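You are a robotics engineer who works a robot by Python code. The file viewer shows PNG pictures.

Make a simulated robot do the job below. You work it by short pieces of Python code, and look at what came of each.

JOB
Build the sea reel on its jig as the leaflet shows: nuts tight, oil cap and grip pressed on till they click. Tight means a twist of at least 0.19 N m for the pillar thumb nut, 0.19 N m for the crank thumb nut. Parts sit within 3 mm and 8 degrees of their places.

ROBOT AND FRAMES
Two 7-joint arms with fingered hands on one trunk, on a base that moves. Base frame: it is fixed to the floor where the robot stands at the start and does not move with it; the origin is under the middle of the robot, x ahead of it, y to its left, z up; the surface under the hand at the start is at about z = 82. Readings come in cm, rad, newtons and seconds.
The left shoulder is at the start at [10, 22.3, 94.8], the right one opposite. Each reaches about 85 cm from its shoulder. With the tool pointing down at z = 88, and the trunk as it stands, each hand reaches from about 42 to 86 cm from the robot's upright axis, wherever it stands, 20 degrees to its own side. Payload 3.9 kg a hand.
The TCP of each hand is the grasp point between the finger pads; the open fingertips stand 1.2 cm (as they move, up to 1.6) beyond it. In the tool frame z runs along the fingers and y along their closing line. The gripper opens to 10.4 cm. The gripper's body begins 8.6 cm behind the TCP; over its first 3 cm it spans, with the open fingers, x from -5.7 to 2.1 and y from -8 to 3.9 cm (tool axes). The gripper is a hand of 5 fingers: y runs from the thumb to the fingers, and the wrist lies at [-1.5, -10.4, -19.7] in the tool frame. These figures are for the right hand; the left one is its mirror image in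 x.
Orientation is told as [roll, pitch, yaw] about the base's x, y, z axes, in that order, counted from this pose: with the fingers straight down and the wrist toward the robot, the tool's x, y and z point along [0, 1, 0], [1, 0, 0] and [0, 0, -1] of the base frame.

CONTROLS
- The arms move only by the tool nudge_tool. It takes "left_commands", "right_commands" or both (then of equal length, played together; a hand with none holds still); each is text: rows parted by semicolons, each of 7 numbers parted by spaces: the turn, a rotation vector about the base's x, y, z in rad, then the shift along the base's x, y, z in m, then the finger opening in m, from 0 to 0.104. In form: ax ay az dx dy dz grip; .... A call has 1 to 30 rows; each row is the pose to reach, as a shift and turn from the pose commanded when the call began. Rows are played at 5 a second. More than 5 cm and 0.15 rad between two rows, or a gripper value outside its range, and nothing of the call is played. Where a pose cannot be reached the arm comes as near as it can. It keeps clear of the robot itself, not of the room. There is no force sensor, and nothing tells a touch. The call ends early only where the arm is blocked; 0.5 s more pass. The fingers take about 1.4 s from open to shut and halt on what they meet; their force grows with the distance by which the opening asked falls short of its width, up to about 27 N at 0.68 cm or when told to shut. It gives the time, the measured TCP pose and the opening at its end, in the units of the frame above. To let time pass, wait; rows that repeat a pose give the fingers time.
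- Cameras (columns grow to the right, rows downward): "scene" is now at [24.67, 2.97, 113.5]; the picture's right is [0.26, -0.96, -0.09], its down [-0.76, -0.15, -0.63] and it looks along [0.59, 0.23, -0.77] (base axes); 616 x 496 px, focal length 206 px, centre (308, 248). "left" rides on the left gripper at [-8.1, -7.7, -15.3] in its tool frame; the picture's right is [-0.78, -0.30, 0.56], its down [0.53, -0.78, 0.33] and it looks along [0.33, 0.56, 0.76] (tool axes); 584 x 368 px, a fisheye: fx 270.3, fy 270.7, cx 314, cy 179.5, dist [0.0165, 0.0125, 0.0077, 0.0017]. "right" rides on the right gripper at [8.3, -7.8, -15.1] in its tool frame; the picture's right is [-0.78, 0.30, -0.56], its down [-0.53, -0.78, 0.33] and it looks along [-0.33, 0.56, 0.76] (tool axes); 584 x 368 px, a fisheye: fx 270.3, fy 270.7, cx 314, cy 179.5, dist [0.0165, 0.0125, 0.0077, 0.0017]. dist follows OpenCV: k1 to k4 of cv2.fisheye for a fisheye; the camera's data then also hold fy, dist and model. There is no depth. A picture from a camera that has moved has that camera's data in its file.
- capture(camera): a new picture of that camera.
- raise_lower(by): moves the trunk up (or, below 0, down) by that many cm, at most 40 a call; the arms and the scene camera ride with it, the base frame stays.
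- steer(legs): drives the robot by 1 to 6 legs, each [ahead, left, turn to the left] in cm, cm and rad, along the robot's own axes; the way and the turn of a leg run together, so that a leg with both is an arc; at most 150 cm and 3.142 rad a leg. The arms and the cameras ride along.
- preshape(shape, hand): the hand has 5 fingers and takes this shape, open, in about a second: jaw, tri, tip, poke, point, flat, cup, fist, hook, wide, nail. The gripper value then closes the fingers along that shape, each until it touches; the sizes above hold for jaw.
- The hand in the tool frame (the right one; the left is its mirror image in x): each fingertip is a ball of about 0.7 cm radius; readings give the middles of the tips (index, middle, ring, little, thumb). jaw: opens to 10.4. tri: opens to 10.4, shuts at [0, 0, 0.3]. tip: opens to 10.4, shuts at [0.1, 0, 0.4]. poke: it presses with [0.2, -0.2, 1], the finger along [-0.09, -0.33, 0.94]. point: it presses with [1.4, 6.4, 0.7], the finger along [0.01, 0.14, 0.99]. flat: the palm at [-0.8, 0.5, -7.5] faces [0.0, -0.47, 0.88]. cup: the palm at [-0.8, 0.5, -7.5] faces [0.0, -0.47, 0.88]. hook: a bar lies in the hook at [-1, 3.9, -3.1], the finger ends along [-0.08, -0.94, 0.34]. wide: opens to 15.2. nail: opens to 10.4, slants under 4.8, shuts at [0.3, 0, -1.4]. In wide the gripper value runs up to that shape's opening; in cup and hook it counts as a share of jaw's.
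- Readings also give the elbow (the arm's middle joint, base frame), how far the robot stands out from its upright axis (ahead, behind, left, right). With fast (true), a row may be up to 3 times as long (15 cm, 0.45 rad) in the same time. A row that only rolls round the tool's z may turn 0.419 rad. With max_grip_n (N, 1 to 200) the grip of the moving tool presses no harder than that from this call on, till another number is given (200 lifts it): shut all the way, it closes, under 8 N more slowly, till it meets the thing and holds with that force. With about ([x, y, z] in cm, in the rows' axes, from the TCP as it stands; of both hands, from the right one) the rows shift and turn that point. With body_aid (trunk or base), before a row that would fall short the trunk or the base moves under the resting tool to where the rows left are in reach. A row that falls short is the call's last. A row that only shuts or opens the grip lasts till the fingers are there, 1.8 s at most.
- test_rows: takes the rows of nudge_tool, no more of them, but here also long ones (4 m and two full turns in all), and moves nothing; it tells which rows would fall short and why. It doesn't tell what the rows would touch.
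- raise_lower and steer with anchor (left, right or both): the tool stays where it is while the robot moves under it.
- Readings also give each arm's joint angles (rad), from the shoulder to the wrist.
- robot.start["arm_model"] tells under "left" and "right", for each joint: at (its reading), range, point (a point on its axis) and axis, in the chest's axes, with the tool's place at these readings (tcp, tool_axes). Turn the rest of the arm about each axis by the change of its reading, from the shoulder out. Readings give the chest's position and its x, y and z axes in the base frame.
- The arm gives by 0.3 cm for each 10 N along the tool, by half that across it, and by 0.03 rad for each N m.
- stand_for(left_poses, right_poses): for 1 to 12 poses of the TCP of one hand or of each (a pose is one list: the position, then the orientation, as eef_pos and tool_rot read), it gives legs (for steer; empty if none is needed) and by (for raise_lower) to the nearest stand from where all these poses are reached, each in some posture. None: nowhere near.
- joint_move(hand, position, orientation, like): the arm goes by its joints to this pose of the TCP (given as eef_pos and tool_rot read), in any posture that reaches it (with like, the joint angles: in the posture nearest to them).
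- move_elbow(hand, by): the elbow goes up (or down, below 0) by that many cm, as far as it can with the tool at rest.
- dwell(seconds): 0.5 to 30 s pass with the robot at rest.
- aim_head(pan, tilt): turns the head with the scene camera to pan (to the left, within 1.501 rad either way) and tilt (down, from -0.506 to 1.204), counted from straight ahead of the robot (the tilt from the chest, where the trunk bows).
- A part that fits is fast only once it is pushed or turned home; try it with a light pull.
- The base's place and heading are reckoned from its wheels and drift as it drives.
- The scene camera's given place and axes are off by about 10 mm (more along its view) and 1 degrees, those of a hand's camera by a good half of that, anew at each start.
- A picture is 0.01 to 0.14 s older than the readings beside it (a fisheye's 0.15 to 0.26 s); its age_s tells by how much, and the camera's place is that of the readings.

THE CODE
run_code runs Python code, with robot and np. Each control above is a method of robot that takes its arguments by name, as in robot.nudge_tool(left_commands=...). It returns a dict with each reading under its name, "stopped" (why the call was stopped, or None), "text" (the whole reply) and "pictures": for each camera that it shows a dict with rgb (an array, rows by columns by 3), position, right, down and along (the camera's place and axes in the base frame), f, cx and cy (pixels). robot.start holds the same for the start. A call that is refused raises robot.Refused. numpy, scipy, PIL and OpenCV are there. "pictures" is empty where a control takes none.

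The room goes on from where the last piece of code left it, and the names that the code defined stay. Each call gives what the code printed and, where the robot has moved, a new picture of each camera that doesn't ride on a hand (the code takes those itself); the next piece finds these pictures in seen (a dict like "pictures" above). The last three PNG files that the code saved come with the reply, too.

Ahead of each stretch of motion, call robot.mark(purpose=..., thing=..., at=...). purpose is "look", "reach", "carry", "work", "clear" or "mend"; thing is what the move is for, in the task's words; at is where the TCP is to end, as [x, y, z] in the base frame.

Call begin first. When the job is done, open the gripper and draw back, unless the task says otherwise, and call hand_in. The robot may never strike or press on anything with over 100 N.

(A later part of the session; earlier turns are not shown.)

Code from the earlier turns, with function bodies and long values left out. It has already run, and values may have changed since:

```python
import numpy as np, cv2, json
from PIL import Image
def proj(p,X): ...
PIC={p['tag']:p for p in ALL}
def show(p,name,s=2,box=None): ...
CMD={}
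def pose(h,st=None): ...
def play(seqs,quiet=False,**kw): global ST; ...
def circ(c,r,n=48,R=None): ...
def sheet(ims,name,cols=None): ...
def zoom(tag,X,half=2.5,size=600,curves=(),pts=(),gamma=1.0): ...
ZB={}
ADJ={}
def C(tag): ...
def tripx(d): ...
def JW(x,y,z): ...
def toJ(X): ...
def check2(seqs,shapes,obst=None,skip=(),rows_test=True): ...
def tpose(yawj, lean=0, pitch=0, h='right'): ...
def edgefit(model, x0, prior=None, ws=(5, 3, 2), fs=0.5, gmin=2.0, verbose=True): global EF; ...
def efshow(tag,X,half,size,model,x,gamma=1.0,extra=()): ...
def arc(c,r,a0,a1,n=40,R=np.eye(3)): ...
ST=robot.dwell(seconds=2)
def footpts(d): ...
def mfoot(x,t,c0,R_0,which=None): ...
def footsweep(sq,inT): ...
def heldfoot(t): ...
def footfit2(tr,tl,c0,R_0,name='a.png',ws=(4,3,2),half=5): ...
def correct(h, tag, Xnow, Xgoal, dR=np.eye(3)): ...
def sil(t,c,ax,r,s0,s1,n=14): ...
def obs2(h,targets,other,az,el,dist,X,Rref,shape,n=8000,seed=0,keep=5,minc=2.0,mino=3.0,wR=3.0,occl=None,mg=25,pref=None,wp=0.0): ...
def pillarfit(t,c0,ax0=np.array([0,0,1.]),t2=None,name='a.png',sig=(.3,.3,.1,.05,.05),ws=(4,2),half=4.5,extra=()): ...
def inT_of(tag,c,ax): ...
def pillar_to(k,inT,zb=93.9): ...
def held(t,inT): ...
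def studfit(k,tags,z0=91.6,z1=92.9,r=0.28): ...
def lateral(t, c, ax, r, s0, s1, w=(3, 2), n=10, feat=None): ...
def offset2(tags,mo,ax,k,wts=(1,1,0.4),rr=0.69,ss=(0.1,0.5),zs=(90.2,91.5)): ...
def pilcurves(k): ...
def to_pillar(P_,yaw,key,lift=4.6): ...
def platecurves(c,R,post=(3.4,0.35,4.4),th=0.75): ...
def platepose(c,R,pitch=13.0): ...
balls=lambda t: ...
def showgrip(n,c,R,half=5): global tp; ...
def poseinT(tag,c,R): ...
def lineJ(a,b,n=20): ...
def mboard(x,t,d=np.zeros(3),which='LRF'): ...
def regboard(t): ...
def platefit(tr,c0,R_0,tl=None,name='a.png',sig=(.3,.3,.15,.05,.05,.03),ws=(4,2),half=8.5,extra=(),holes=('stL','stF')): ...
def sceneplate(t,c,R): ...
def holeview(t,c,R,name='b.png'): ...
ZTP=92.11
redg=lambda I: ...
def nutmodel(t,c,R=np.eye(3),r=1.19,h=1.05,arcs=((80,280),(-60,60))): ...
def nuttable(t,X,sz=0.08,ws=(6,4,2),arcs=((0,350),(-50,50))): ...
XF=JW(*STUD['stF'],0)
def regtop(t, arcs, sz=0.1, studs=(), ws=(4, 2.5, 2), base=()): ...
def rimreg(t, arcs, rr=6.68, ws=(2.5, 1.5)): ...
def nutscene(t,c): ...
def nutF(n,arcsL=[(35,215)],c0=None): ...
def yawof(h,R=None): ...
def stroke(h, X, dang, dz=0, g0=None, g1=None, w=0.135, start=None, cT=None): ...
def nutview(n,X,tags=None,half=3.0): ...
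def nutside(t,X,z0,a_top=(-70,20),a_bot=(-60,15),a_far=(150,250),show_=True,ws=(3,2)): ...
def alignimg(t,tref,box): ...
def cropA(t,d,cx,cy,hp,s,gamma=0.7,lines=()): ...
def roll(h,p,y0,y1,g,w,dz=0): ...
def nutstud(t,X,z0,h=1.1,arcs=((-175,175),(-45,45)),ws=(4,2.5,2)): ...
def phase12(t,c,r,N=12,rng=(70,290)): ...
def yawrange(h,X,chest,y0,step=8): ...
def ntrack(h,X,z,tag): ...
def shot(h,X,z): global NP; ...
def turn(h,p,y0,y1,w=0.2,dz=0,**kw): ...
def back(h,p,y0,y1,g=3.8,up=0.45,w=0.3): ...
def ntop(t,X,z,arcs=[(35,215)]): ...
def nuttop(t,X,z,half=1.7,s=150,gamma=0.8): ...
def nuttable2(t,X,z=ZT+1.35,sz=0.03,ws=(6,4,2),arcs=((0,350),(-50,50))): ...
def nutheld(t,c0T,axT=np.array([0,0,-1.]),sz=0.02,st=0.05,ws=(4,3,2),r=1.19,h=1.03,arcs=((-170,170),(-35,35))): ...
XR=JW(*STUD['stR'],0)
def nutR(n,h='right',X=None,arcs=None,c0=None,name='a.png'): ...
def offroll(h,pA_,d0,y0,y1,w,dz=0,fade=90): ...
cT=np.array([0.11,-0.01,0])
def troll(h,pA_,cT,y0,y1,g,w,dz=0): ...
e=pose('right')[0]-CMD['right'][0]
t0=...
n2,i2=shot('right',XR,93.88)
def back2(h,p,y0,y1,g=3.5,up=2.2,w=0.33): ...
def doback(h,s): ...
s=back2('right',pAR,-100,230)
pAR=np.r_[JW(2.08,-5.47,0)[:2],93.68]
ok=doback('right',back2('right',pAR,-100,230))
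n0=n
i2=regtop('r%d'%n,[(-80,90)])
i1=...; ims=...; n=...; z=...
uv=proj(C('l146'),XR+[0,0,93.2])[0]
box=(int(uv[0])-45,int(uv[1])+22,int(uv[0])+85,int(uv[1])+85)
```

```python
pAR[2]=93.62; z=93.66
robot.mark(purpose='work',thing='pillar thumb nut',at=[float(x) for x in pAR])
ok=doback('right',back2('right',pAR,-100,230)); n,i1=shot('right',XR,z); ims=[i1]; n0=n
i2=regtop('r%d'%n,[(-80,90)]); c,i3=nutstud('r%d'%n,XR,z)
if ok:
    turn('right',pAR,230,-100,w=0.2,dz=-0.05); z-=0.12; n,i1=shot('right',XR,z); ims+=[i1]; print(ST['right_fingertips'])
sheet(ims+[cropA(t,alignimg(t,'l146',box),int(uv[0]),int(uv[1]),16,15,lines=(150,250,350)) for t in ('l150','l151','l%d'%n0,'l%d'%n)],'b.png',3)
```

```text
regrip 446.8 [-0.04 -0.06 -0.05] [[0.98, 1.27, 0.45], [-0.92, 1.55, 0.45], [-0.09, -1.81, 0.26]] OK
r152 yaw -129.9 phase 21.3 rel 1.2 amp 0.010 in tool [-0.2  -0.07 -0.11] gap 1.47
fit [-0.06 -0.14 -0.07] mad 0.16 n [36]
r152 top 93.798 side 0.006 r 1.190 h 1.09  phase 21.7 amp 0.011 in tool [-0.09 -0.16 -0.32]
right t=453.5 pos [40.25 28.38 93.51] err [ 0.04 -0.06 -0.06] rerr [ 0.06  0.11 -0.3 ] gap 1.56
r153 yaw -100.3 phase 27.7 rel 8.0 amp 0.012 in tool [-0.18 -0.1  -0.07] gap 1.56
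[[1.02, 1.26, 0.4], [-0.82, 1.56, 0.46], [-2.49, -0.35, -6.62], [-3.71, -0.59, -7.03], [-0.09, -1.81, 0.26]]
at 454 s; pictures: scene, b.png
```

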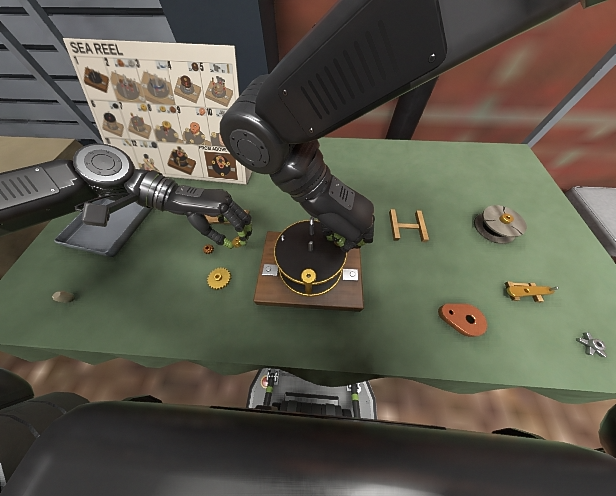

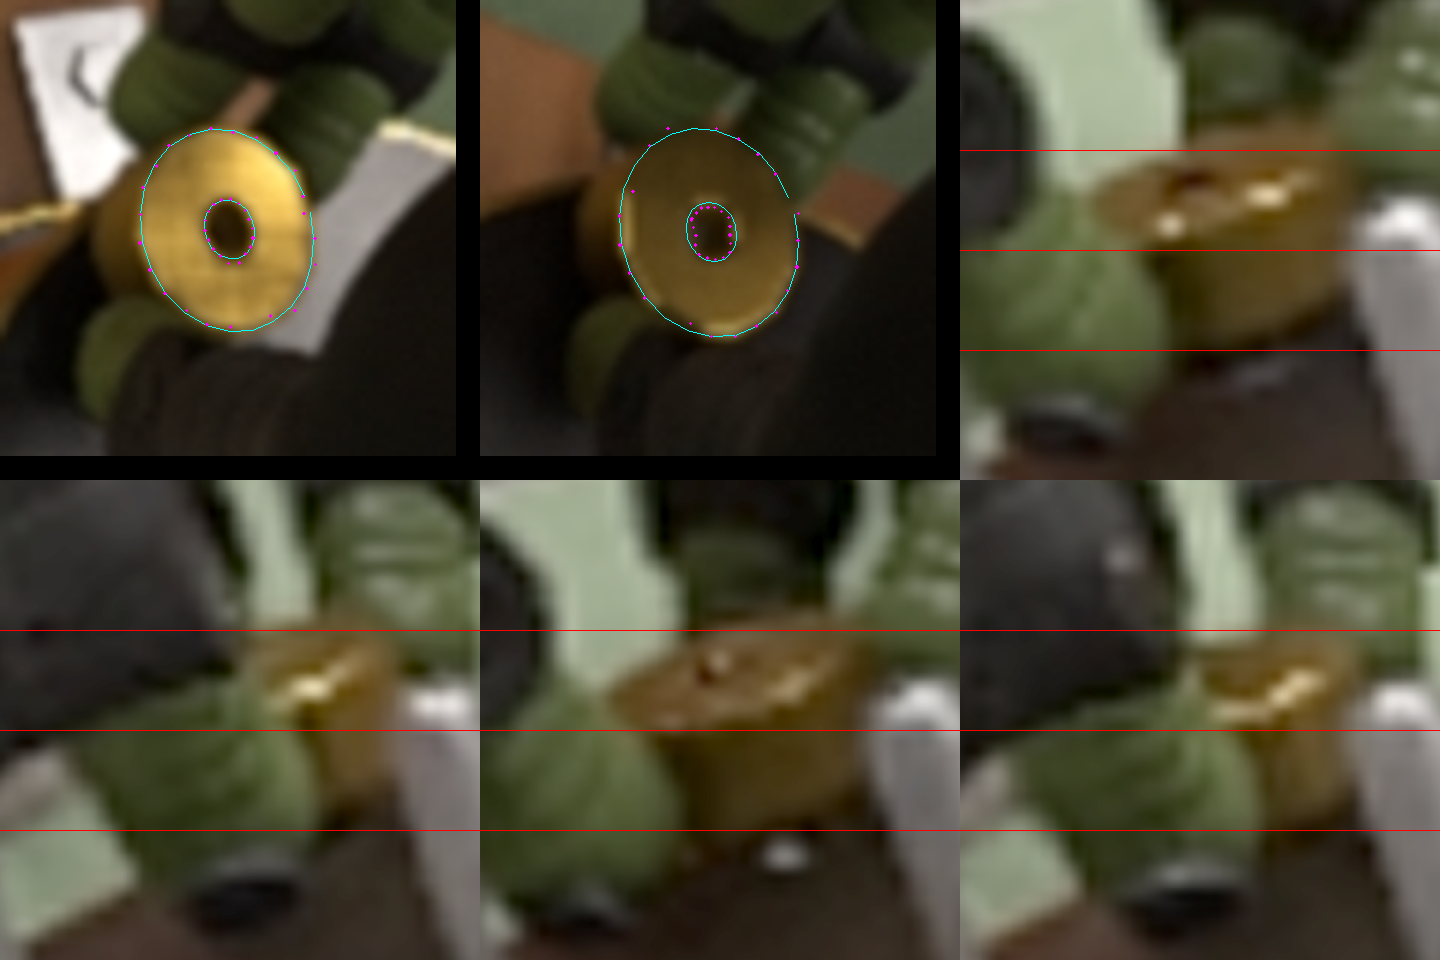

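```python
def avgcrop(tags,ref,X,hp,s,box=None,gamma=0.6):
    u=proj(C(ref),X)[0]; u=np.round(u).astype(int); box=box or (u[0]-hp,u[1]-hp,u[0]+hp,u[1]+hp); acc=0
    for t in tags:
        d=alignimg(t,ref,box); acc=acc+np.array(cropA(t,d,u[0],u[1],hp,s,gamma=1.0),float)
    return Image.fromarray(((acc/len(tags)/255.)**gamma*255).astype(np.uint8))
i1=avgcrop(['l146','l147','l148','l149','l150','l151','l152','l153'],'l146',XF+[0,0,92.8],22,20)
i2=regtop('l153',[(20,200)],studs=('stL',))
sheet([i1,zoom('l153',XF+[0,0,92.8],2.2,880,gamma=0.6,curves=[(circ(XF+[0,0,ZTP],0.6),'red'),(circ(XF+[0,0,ZTP+1.35],1.19),'cyan'),(circ(XF+[0,0,ZTP+0.3],1.19),'cyan')])],'a.png')
d=C('l153')['position']-(XF+[0,0,92.3]); print(np.linalg.norm(d),np.degrees(np.arcsin(d[2]/np.linalg.norm(d))))
```

```text
fit [-0.11  0.06 -0.11] mad 0.17 n [65, 6, 2]
27.81589356011489 20.80321175266928
at 454 s; pictures: a.png
```

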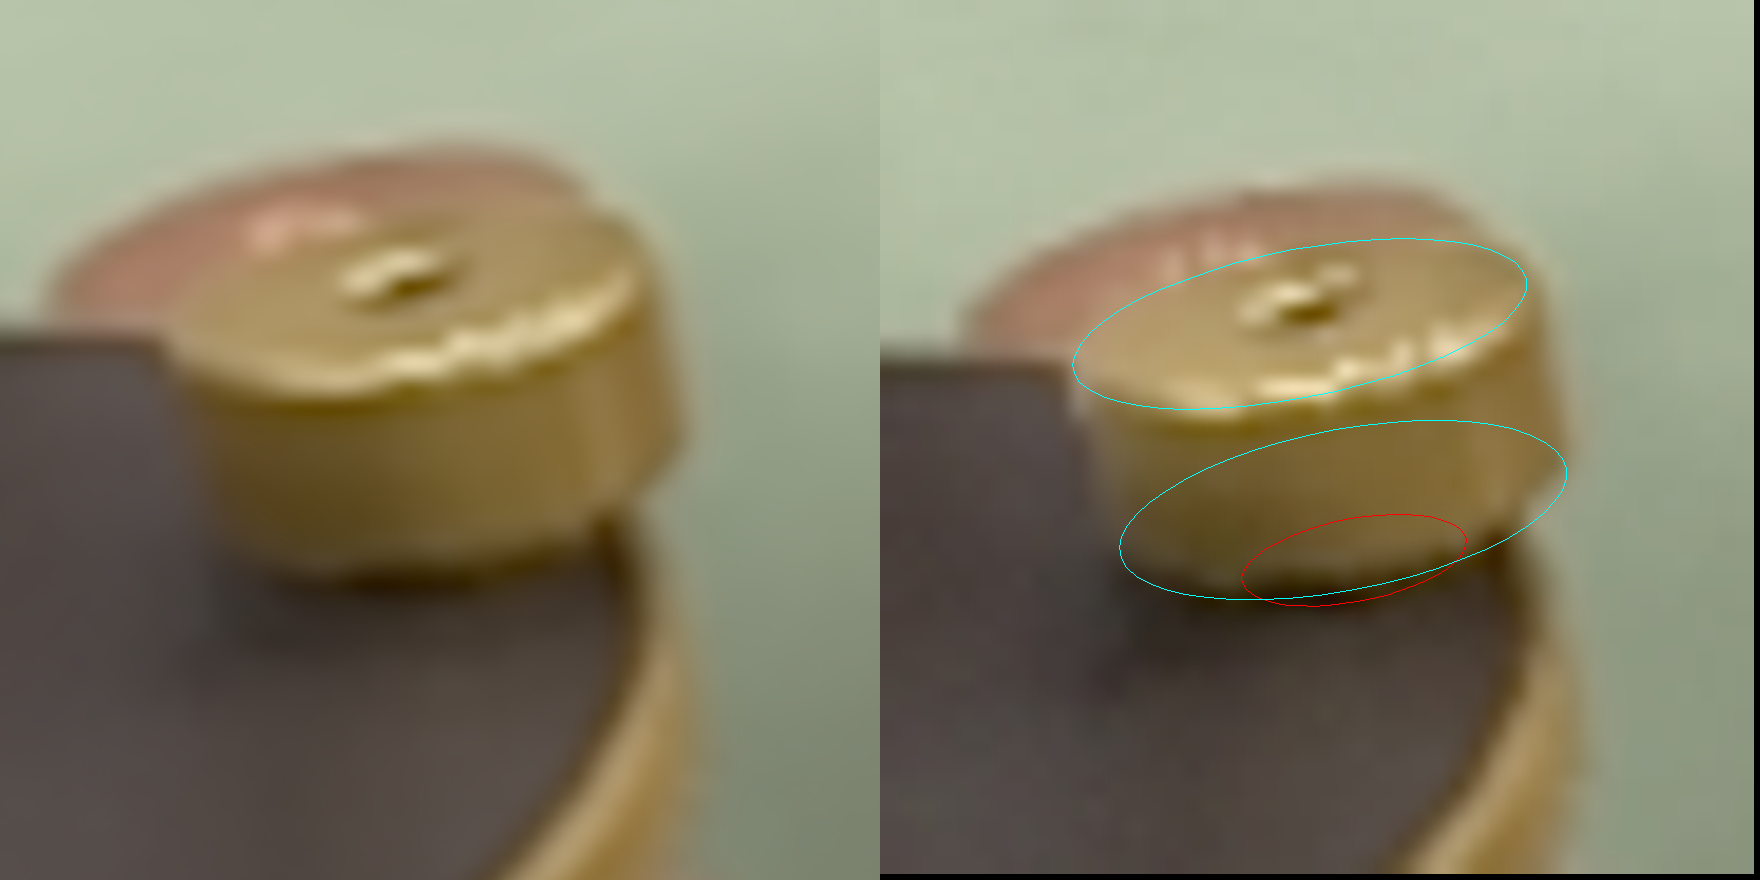

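```python
PH={}
def ntrack(h,X,z,tag):
    t=tag; ADJ.pop(t,None)
    pm,Rm=PIC[t]['tool']
    m=lambda x:nutmodel(t,np.r_[X[:2]+x[:2],z],r=x[2],h=1.02,arcs=((-175,175),(-45,45)))[:2]
    x=edgefit(m,[0,0,1.19],prior=lambda x:[x[0]/.3,x[1]/.3,(x[2]-1.19)/.03],ws=(5,3,2),gmin=1,verbose=False)
    c=np.r_[X[:2]+x[:2],z]; ph,amp=phase12(t,c,x[2]); y=yawof(h,Rm); PH[t]=(ph,(ph-y)%30,amp)
    print(t,'yaw %.1f phase %.1f rel %.1f amp %.3f'%(y,ph,(ph-y)%30,amp),'in tool',Rm.T@(c-pm),'gap',PIC[t]['st'][h+'_finger_gap'])
    return efshow(t,c,2.5,480,m,x)
def slip(a,b): return (PH[b][1]-PH[a][1]+15)%30-15
pAR[2]=93.56; z=93.58
robot.mark(purpose='work',thing='pillar thumb nut',at=[float(x) for x in pAR])
ok=doback('right',back2('right',pAR,-100,230)); n,i1=shot('right',XR,z); tags=['r%d'%n]
i2=regtop('r%d'%n,[(-80,90)]); c,i3=nutstud('r%d'%n,XR,z)
y=230
while ok and y>-80:
    turn('right',pAR,y,y-105,w=0.2); y-=105; n,i1=shot('right',XR,z); tags.append('r%d'%n); sl=slip(tags[-2],tags[-1]); print('slip',sl,ST['right_fingertips'])
    if abs(sl)>8: break
sheet([nuttop(t,XR,z,s=120) for t in tags]+[cropA('l'+t[1:],alignimg('l'+t[1:],'l146',box),int(uv[0]),int(uv[1]),16,13,lines=(130,217,303)) for t in tags],'b.png',len(tags))
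```

```text
regrip 461.2 [-0.04  0.07 -0.03] [[0.96, 1.46, 0.39], [-0.9, 1.53, 0.41], [0.0, -1.61, 0.34]] OK
r154 yaw -129.9 phase 27.2 rel 7.1 amp 0.008 in tool [-0.1   0.   -0.08] gap 1.81
fit [-0.08 -0.17 -0.08] mad 0.28 n [36]
r154 top 93.705 side -0.017 r 1.169 h 1.09  phase 27.2 amp 0.008 in tool [ 0.   -0.09 -0.29]
right t=463.7 pos [40.09 28.42 93.37] err [-0.12 -0.02 -0.19] rerr [-0.16 -0.08 -0.13] gap 1.68
r155 yaw 124.9 phase 16.1 rel 11.2 amp 0.008 in tool [ 0.03 -0.14 -0.24] gap 1.68
slip 4.098280295004429 [[0.96, 1.46, 0.39], [-0.79, 1.52, 0.37], [-2.51, -0.48, -6.49], [-3.63, -0.5, -7.13], [0.0, -1.61, 0.34]]
right t=466.4 pos [40.08 28.31 93.47] err [-0.13 -0.13 -0.09] rerr [-0.03  0.18 -0.15] gap 1.51
r156 yaw 19.8 phase 2.9 rel 13.1 amp 0.012 in tool [ 0.06 -0.11 -0.21] gap 1.51
slip 1.829184325393502 [[0.83, 1.33, 0.41], [-0.86, 1.3, 0.3], [-2.45, -0.42, -6.65], [-3.63, -0.5, -7.13], [-0.05, -1.38, 0.17]]
right t=468.9 pos [40.27 28.45 93.35] err [ 0.06  0.01 -0.21] rerr [ 0.   -0.24 -0.  ] gap 1.66
r157 yaw -85.0 phase 20.6 rel 15.6 amp 0.010 in tool [-0.05 -0.17 -0.21] gap 1.66
slip 2.586002155831263 [[0.84, 1.18, 0.4], [-0.87, 1.43, 0.31], [-2.45, -0.42, -6.65], [-3.63, -0.5, -7.13], [0.14, -1.6, 0.26]]
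at 469 s; pictures: scene, b.png
```

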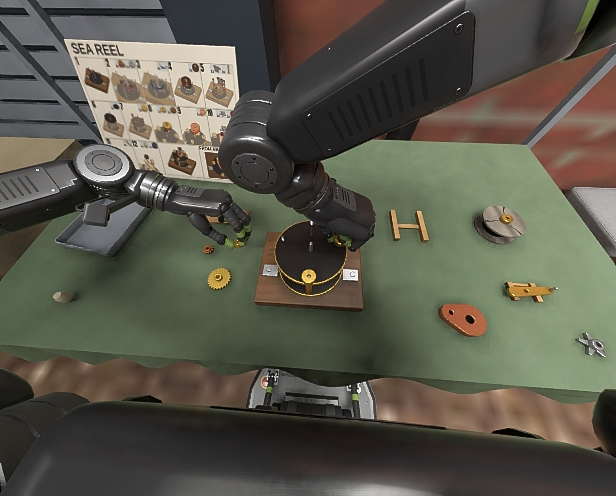

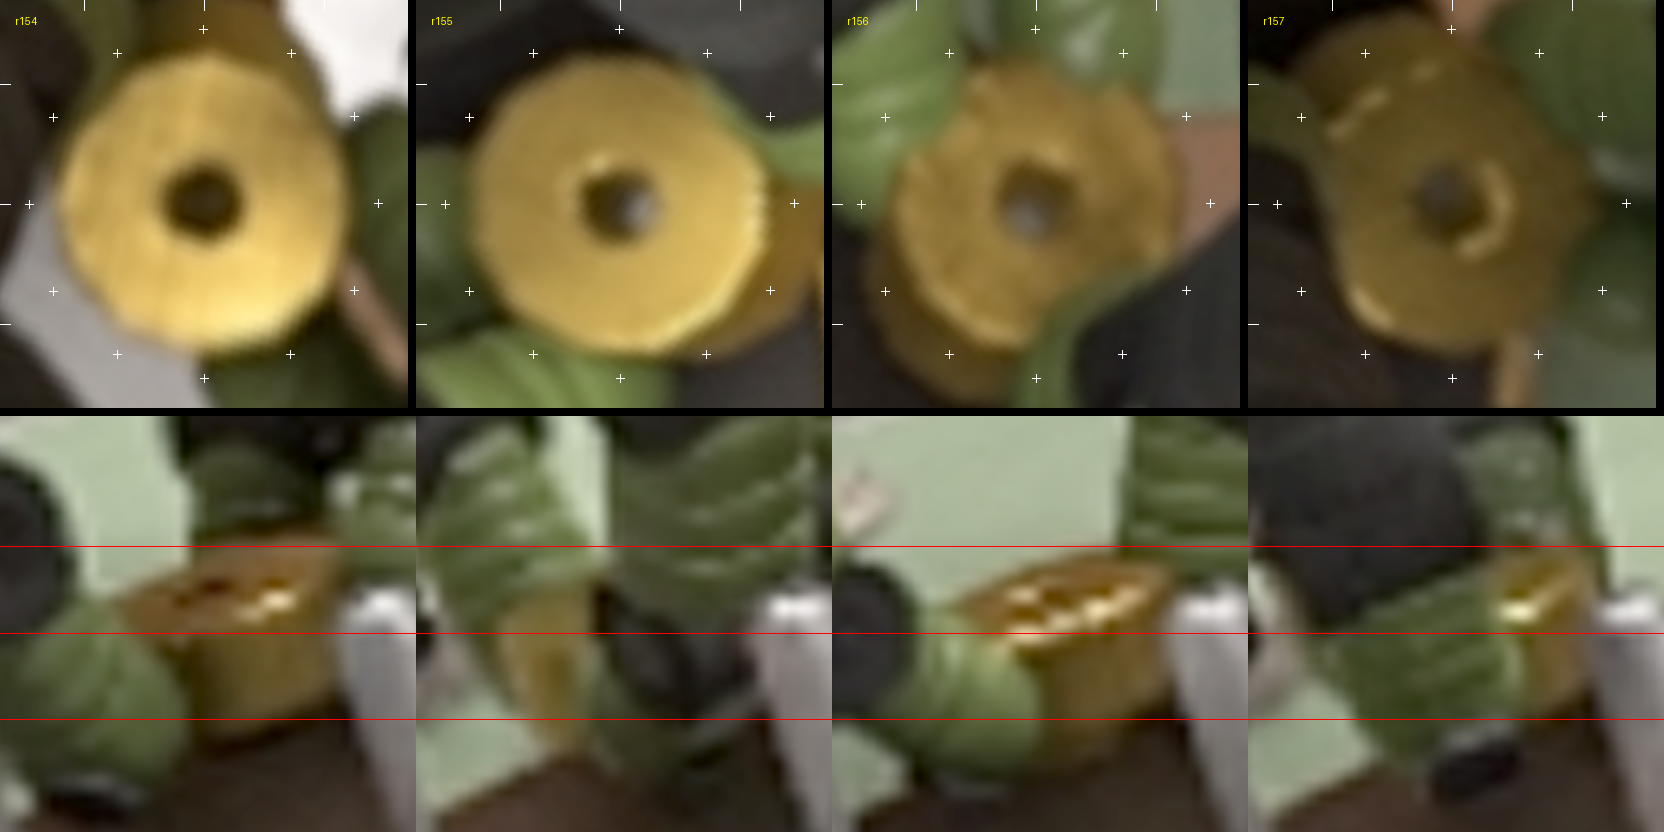

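```python
ims=[]
for t in ('l146','l152','l154','l156'):
    regtop(t,[(20,200)],studs=('stL',))
    ims.append(zoom(t,XR+[0,0,92.9],2.0,560,gamma=0.7,curves=[(circ(XR+[0,0,ZTP],0.3),'red'),(circ(XR+[0,0,ZTP+1.35],1.19),'cyan'),(arc(XR+[0,0,ZTP+0.3],1.19,20,180),'cyan')]))
for t in ('l146','l152','l154','l156'):
    ims.append(zoom(t,XF+[0,0,92.9],2.0,560,gamma=0.7,curves=[(circ(XF+[0,0,ZTP],0.3),'red'),(circ(XF+[0,0,ZTP+1.35],1.19),'cyan'),(arc(XF+[0,0,ZTP+0.3],1.19,20,180),'cyan')]))
sheet(ims,'a.png',4)
```

```text
fit [-0.04  0.08 -0.06] mad 0.13 n [63, 6, 4]
fit [-0.05  0.04 -0.08] mad 0.16 n [66, 6, 3]
fit [-0.05  0.01 -0.09] mad 0.15 n [65, 6, 1]
fit [-0.1   0.04 -0.06] mad 0.18 n [65, 6, 6]
at 469 s; pictures: none, as the robot has not moved
```

View /workdir/runs/start0/a.png

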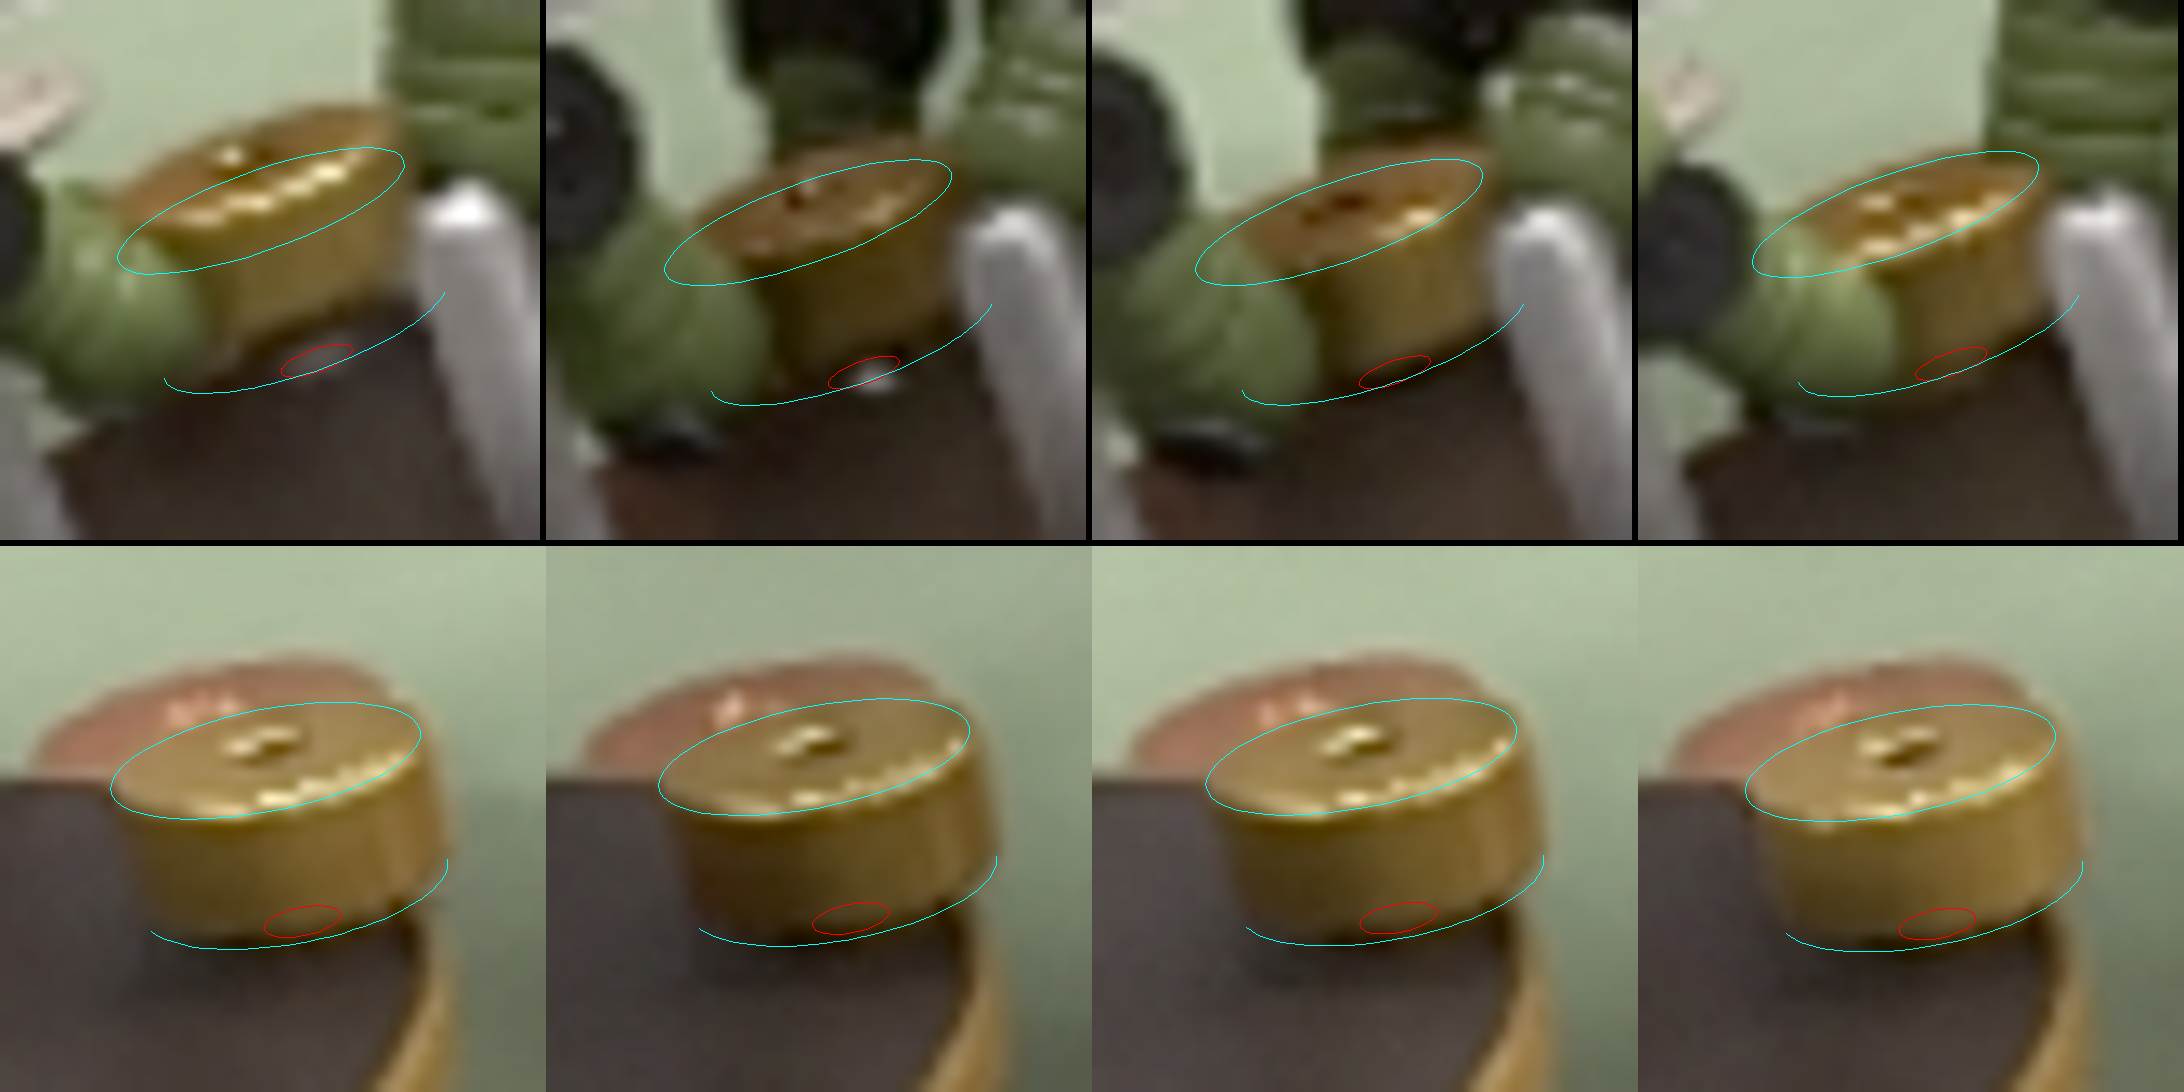

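```python
pAR[2]=93.5; z=93.48
robot.mark(purpose='work',thing='pillar thumb nut',at=[float(x) for x in pAR])
ok=doback('right',back2('right',pAR,-85,230)); n,i1=shot('right',XR,z); tags=['r%d'%n]
i2=regtop('r%d'%n,[(-80,90)]); c,i3=nutstud('r%d'%n,XR,z)
y=230
while ok and y>130:
    turn('right',pAR,y,y-45,w=0.16); y-=45; n,i1=shot('right',XR,z); tags.append('r%d'%n); sl=slip(tags[-2],tags[-1]); print('slip',sl,ST['right_fingertips'])
    if abs(sl)>8: break
sheet([nuttop(t,XR,z,s=120) for t in tags]+[cropA('l'+t[1:],alignimg('l'+t[1:],'l146',box),int(uv[0]),int(uv[1]),16,13,lines=(130,217,303)) for t in tags],'b.png',len(tags))
```

```text
regrip 476.7 [-0.05  0.02 -0.05] [[0.79, 1.38, 0.43], [-0.88, 1.48, 0.38], [0.11, -1.85, 0.21]] OK
r158 yaw -130.0 phase 29.7 rel 9.7 amp 0.008 in tool [-0.08 -0.09 -0.1 ] gap 1.87
fit [-0.11 -0.16 -0.08] mad 0.27 n [35]
r158 top 93.594 side 0.008 r 1.169 h 1.11  phase 29.6 amp 0.008 in tool [ 0.02 -0.18 -0.3 ]
right t=479.5 pos [40.08 28.49 93.41] err [-0.13  0.05 -0.09] rerr [-0.25  0.05  0.16] gap 1.34
r159 yaw -174.9 phase 24.1 rel 19.0 amp 0.020 in tool [ 0.01 -0.06 -0.08] gap 1.34
slip 9.365345815844051 [[0.86, 1.05, 0.43], [-0.86, 1.12, 0.28], [-2.46, -0.46, -6.52], [-3.68, -0.48, -7.08], [-0.1, -1.48, 0.16]]
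at 480 s; pictures: scene, b.png
```

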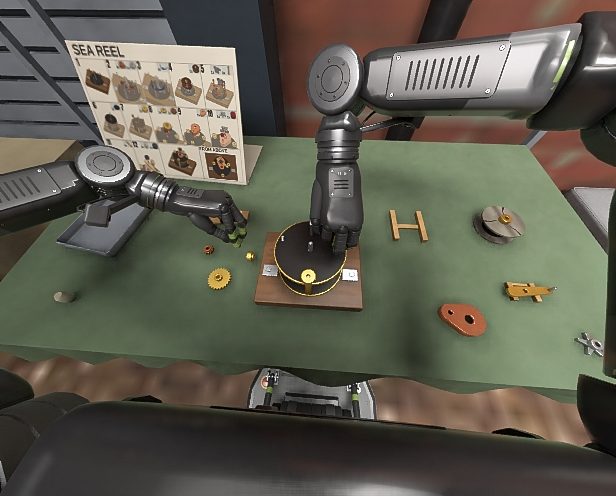

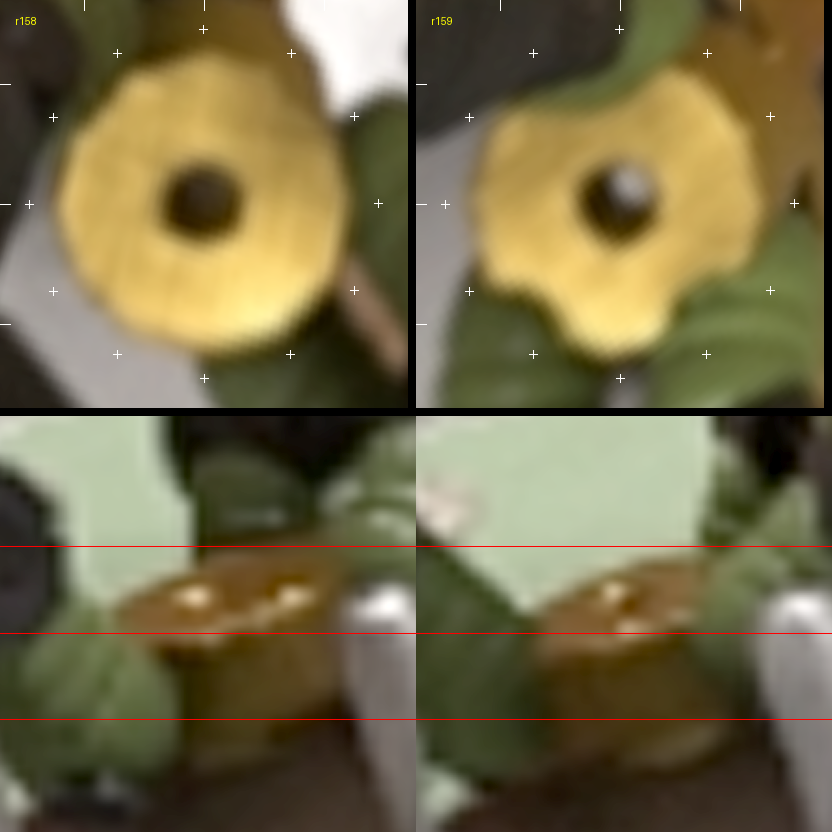

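```python
for t in ('l146','l150','l152','l153','l154','l155','l156','l157','l158','l159'): print(t,PIC[t]['st']['time_s'],PIC[t]['st']['left_finger_gap'],PIC[t]['st']['left_fingertips'])
sheet([Image.fromarray(PIC[t]['rgb'][170:368,220:480]).resize((520,396),Image.BICUBIC) for t in ('l146','l150','l153','l154','l156','l157','l158','l159')],'a.png',4)
show(PIC['s159'],'b.png',5,(190,200,330,320))
```

```text
l146 407.0 1.77 [[-0.9, 1.54, 0.41], [0.91, 1.51, 0.46], [2.36, -0.5, -6.56], [3.74, -0.48, -7.12], [0.07, -1.8, 0.34]]
l150 432.8 1.77 [[-0.74, 1.39, 0.41], [0.95, 1.48, 0.42], [2.36, -0.5, -6.56], [3.74, -0.48, -7.12], [-0.02, -1.93, 0.26]]
l152 446.8 1.75 [[-0.74, 1.39, 0.41], [0.94, 1.45, 0.43], [2.36, -0.5, -6.56], [3.74, -0.48, -7.12], [-0.02, -1.93, 0.26]]
l153 453.5 1.84 [[-0.8, 1.4, 0.28], [0.91, 1.46, 0.45], [2.36, -0.5, -6.56], [3.74, -0.48, -7.12], [0.02, -1.8, 0.37]]
l154 461.2 1.82 [[-0.88, 1.41, 0.45], [0.91, 1.46, 0.45], [2.36, -0.5, -6.56], [3.74, -0.48, -7.12], [0.02, -1.8, 0.24]]
l155 463.7 1.7 [[-0.88, 1.41, 0.45], [0.91, 1.46, 0.45], [2.36, -0.5, -6.56], [3.74, -0.48, -7.12], [-0.06, -1.83, 0.24]]
l156 466.4 1.36 [[-0.94, 1.11, 0.37], [0.86, 1.3, 0.36], [2.36, -0.5, -6.56], [3.63, -0.52, -6.99], [0.02, -1.51, 0.34]]
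l157 468.9 1.2 [[-0.94, 1.11, 0.37], [0.77, 1.41, 0.34], [2.36, -0.5, -6.56], [3.63, -0.52, -6.99], [-0.19, -1.53, 0.3]]
l158 476.7 0.0 [[-0.76, 0.07, 0.36], [0.9, 0.24, 0.36], [2.52, -0.75, -5.91], [3.61, -0.86, -6.48], [0.13, -0.57, 0.32]]
l159 479.5 0.0 [[-0.73, -0.1, 0.29], [0.81, 0.12, 0.26], [2.44, -0.58, -5.99], [3.55, -0.69, -6.59], [0.08, -0.22, 0.22]]
at 480 s; pictures: b.png
```

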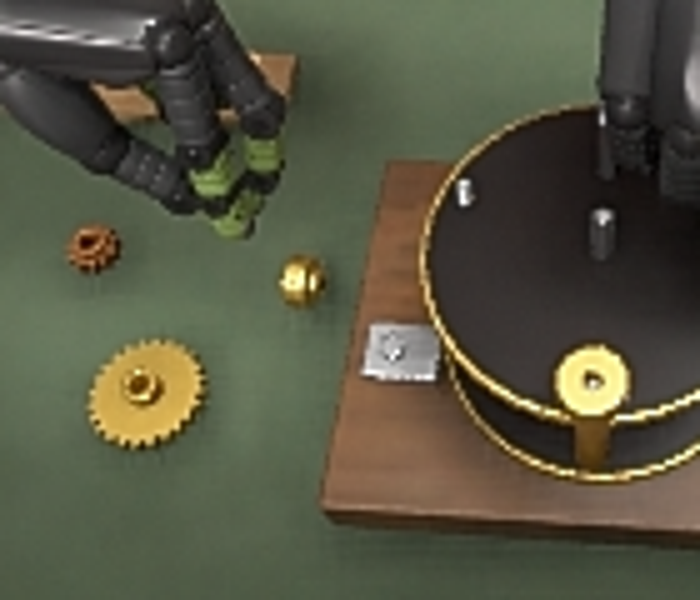

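View /workdir/runs/start0/a.png

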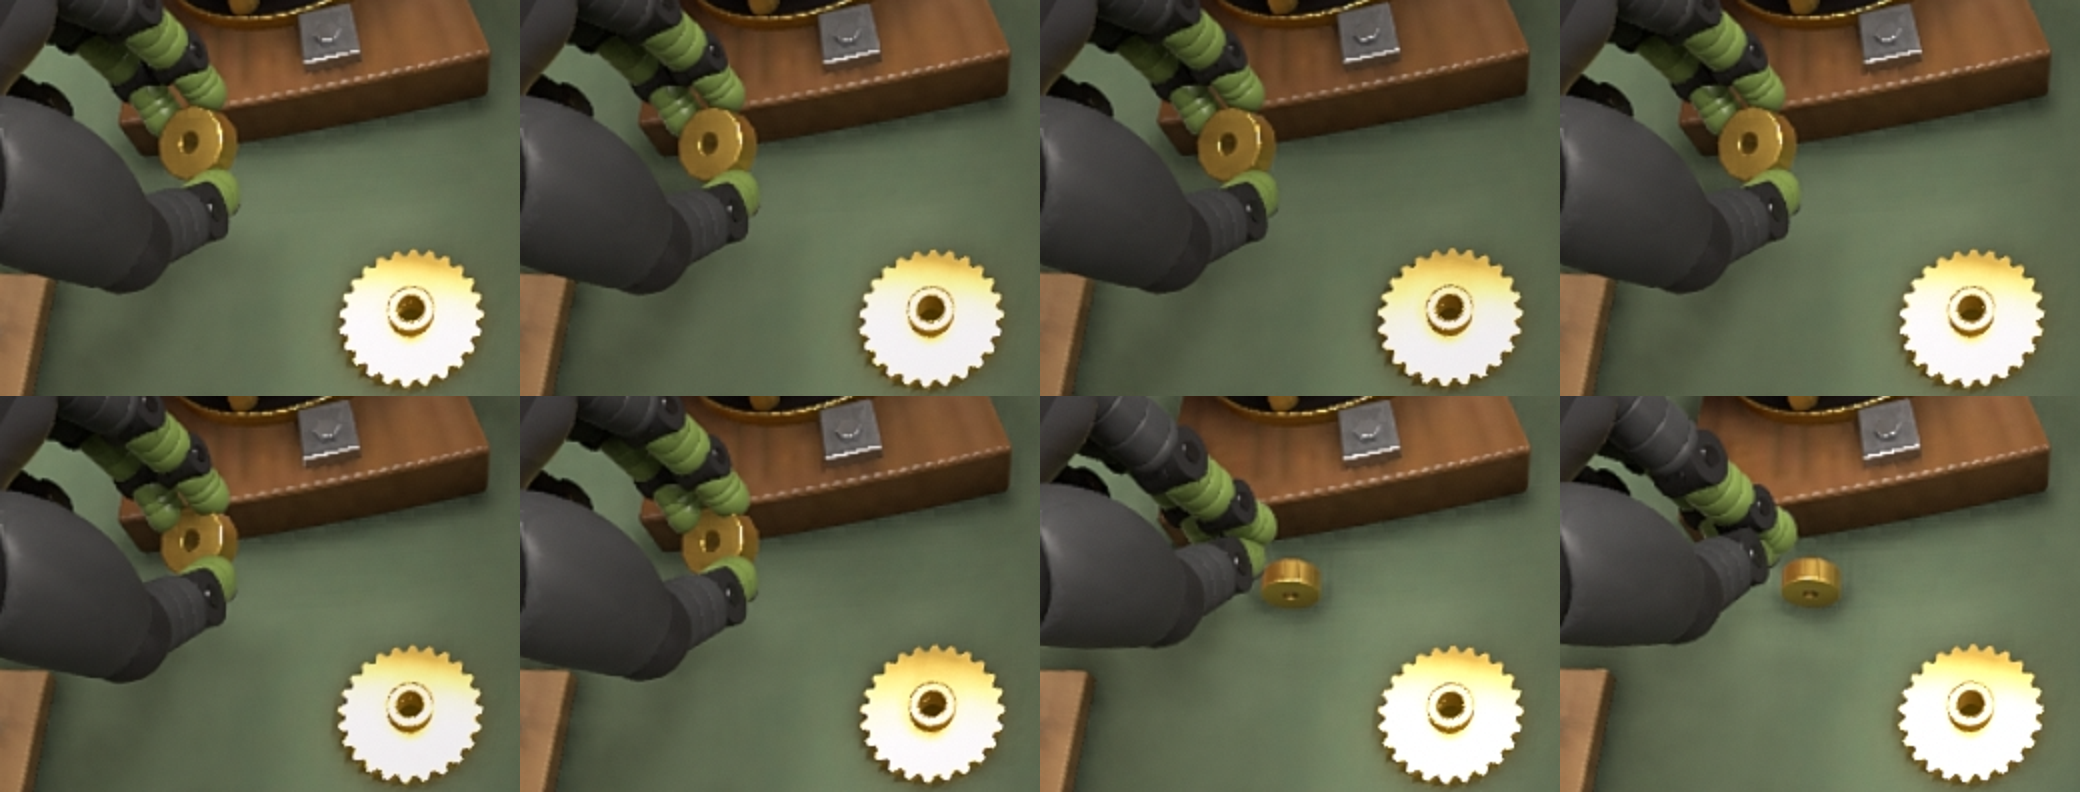

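```python
for n in (127,131,133,135,137,138,139,140,141,142): print(n,PIC['r%d'%n]['st']['right_finger_gap'],PIC['r%d'%n]['st']['right_fingertips'][0],PIC['r%d'%n]['st']['right_fingertips'][4])
for t in ('l159',): regboard(t)
rimreg('s159',[(40,165),(195,270)])
ZB['s159']=(5,(190,200)); ZB['l159']=(2,(220,170))
XN,err=tripx({'s159':(302,281),'l159':(252,186)})[:2] if isinstance(tripx({'s159':(302,281),'l159':(252,186)}),tuple) else (tripx({'s159':(302,281),'l159':(252,186)}),0)
print(XN,err,toJ(XN))
sheet([zoom('l159',XN,2.2,800),avgcrop(['s158','s159'],'s159',XN,10,40,box=(200,235,270,300),gamma=0.9)],'a.png')
Image.fromarray(PIC['r159']['rgb']).resize((1168,736)).save('b.png')
```

```text
127 1.5 [0.91, 1.66, 0.45] [-0.01, -1.68, 0.31]
131 1.83 [0.91, 1.66, 0.45] [-0.08, -1.75, 0.34]
133 1.83 [0.91, 1.66, 0.45] [-0.08, -1.75, 0.34]
135 1.83 [0.91, 1.66, 0.45] [-0.08, -1.75, 0.34]
137 1.83 [0.91, 1.66, 0.45] [-0.08, -1.75, 0.34]
138 1.83 [0.91, 1.66, 0.45] [-0.08, -1.75, 0.34]
139 1.83 [0.91, 1.66, 0.45] [-0.08, -1.75, 0.34]
140 1.83 [0.91, 1.66, 0.45] [-0.08, -1.75, 0.34]
141 1.83 [0.91, 1.66, 0.45] [-0.08, -1.75, 0.34]
142 1.83 [0.91, 1.66, 0.45] [-0.08, -1.75, 0.34]
l159 adj [-0.03 -0.07 -0.21]
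fit [-0.03 -0.01  6.49] mad 0.17 n [41, 25]
[37.23 47.86 83.34] [array([-0.,  0.]), array([-0., -0.])] [[ 2.3  14.17 83.34]]
at 480 s; pictures: a.png, b.png
```

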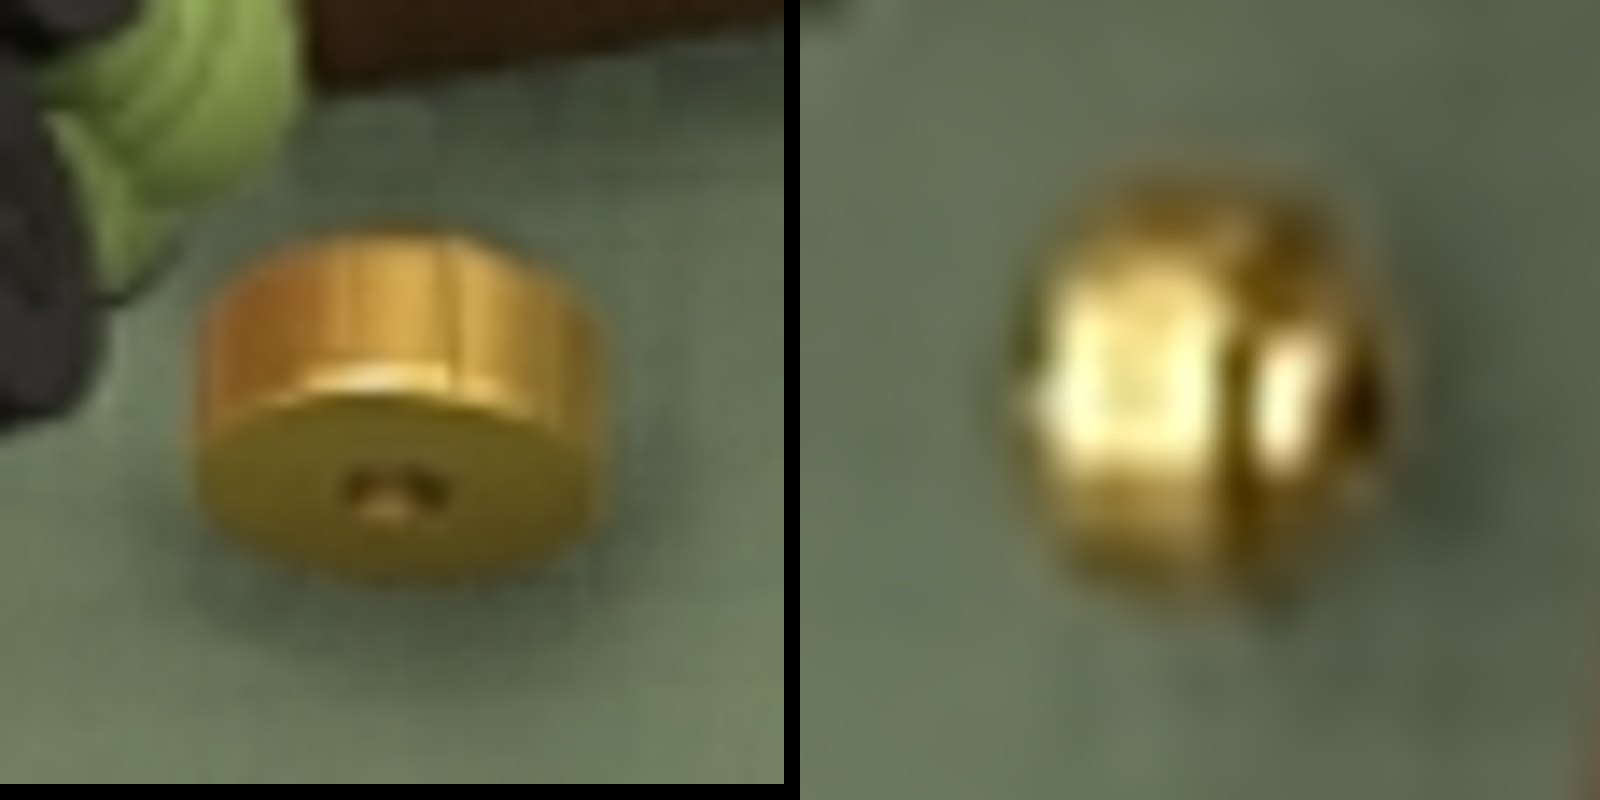

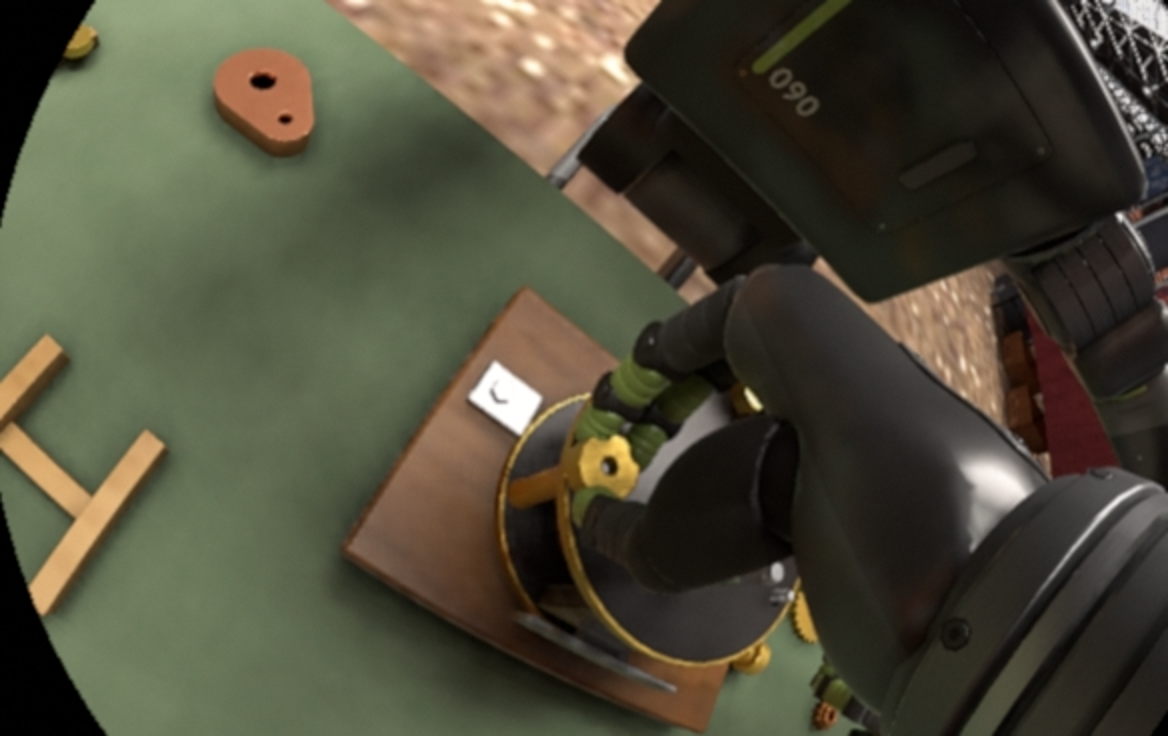

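```python
ST=robot.dwell(seconds=1.0); print(ST['right_finger_gap'],ST['right_fingertips'],ST['right_eef_pos'],ST['right_tool_rot'],ST['left_fingertips'])
n,i1=shot('right',XR,93.47)
regtop('r%d'%n,[(-80,60)])
sheet([i1,zoom('r%d'%n,XN,2.5,600),zoom('l%d'%n,XR+[0,0,93.],3,600),zoom('l%d'%n,JW(0,0,89),9,600)],'a.png',4)
```

```text
1.33 [[0.86, 1.05, 0.43], [-0.86, 1.12, 0.28], [-2.46, -0.46, -6.52], [-3.68, -0.48, -7.08], [-0.08, -1.43, 0.25]] [40.09, 28.51, 93.41] [0.0, -0.003, -2.887] [[-0.82, 0.12, 0.4], [0.81, 0.12, 0.26], [2.51, -0.36, -6.44], [3.76, -0.67, -7.03], [0.04, -0.03, 0.2]]
r160 yaw -174.8 phase 7.0 rel 1.8 amp 0.016 in tool [ 0.02 -0.05 -0.06] gap 1.33
fit [-0.11 -0.1  -0.11] mad 0.18 n [49]
at 483 s; pictures: scene
```

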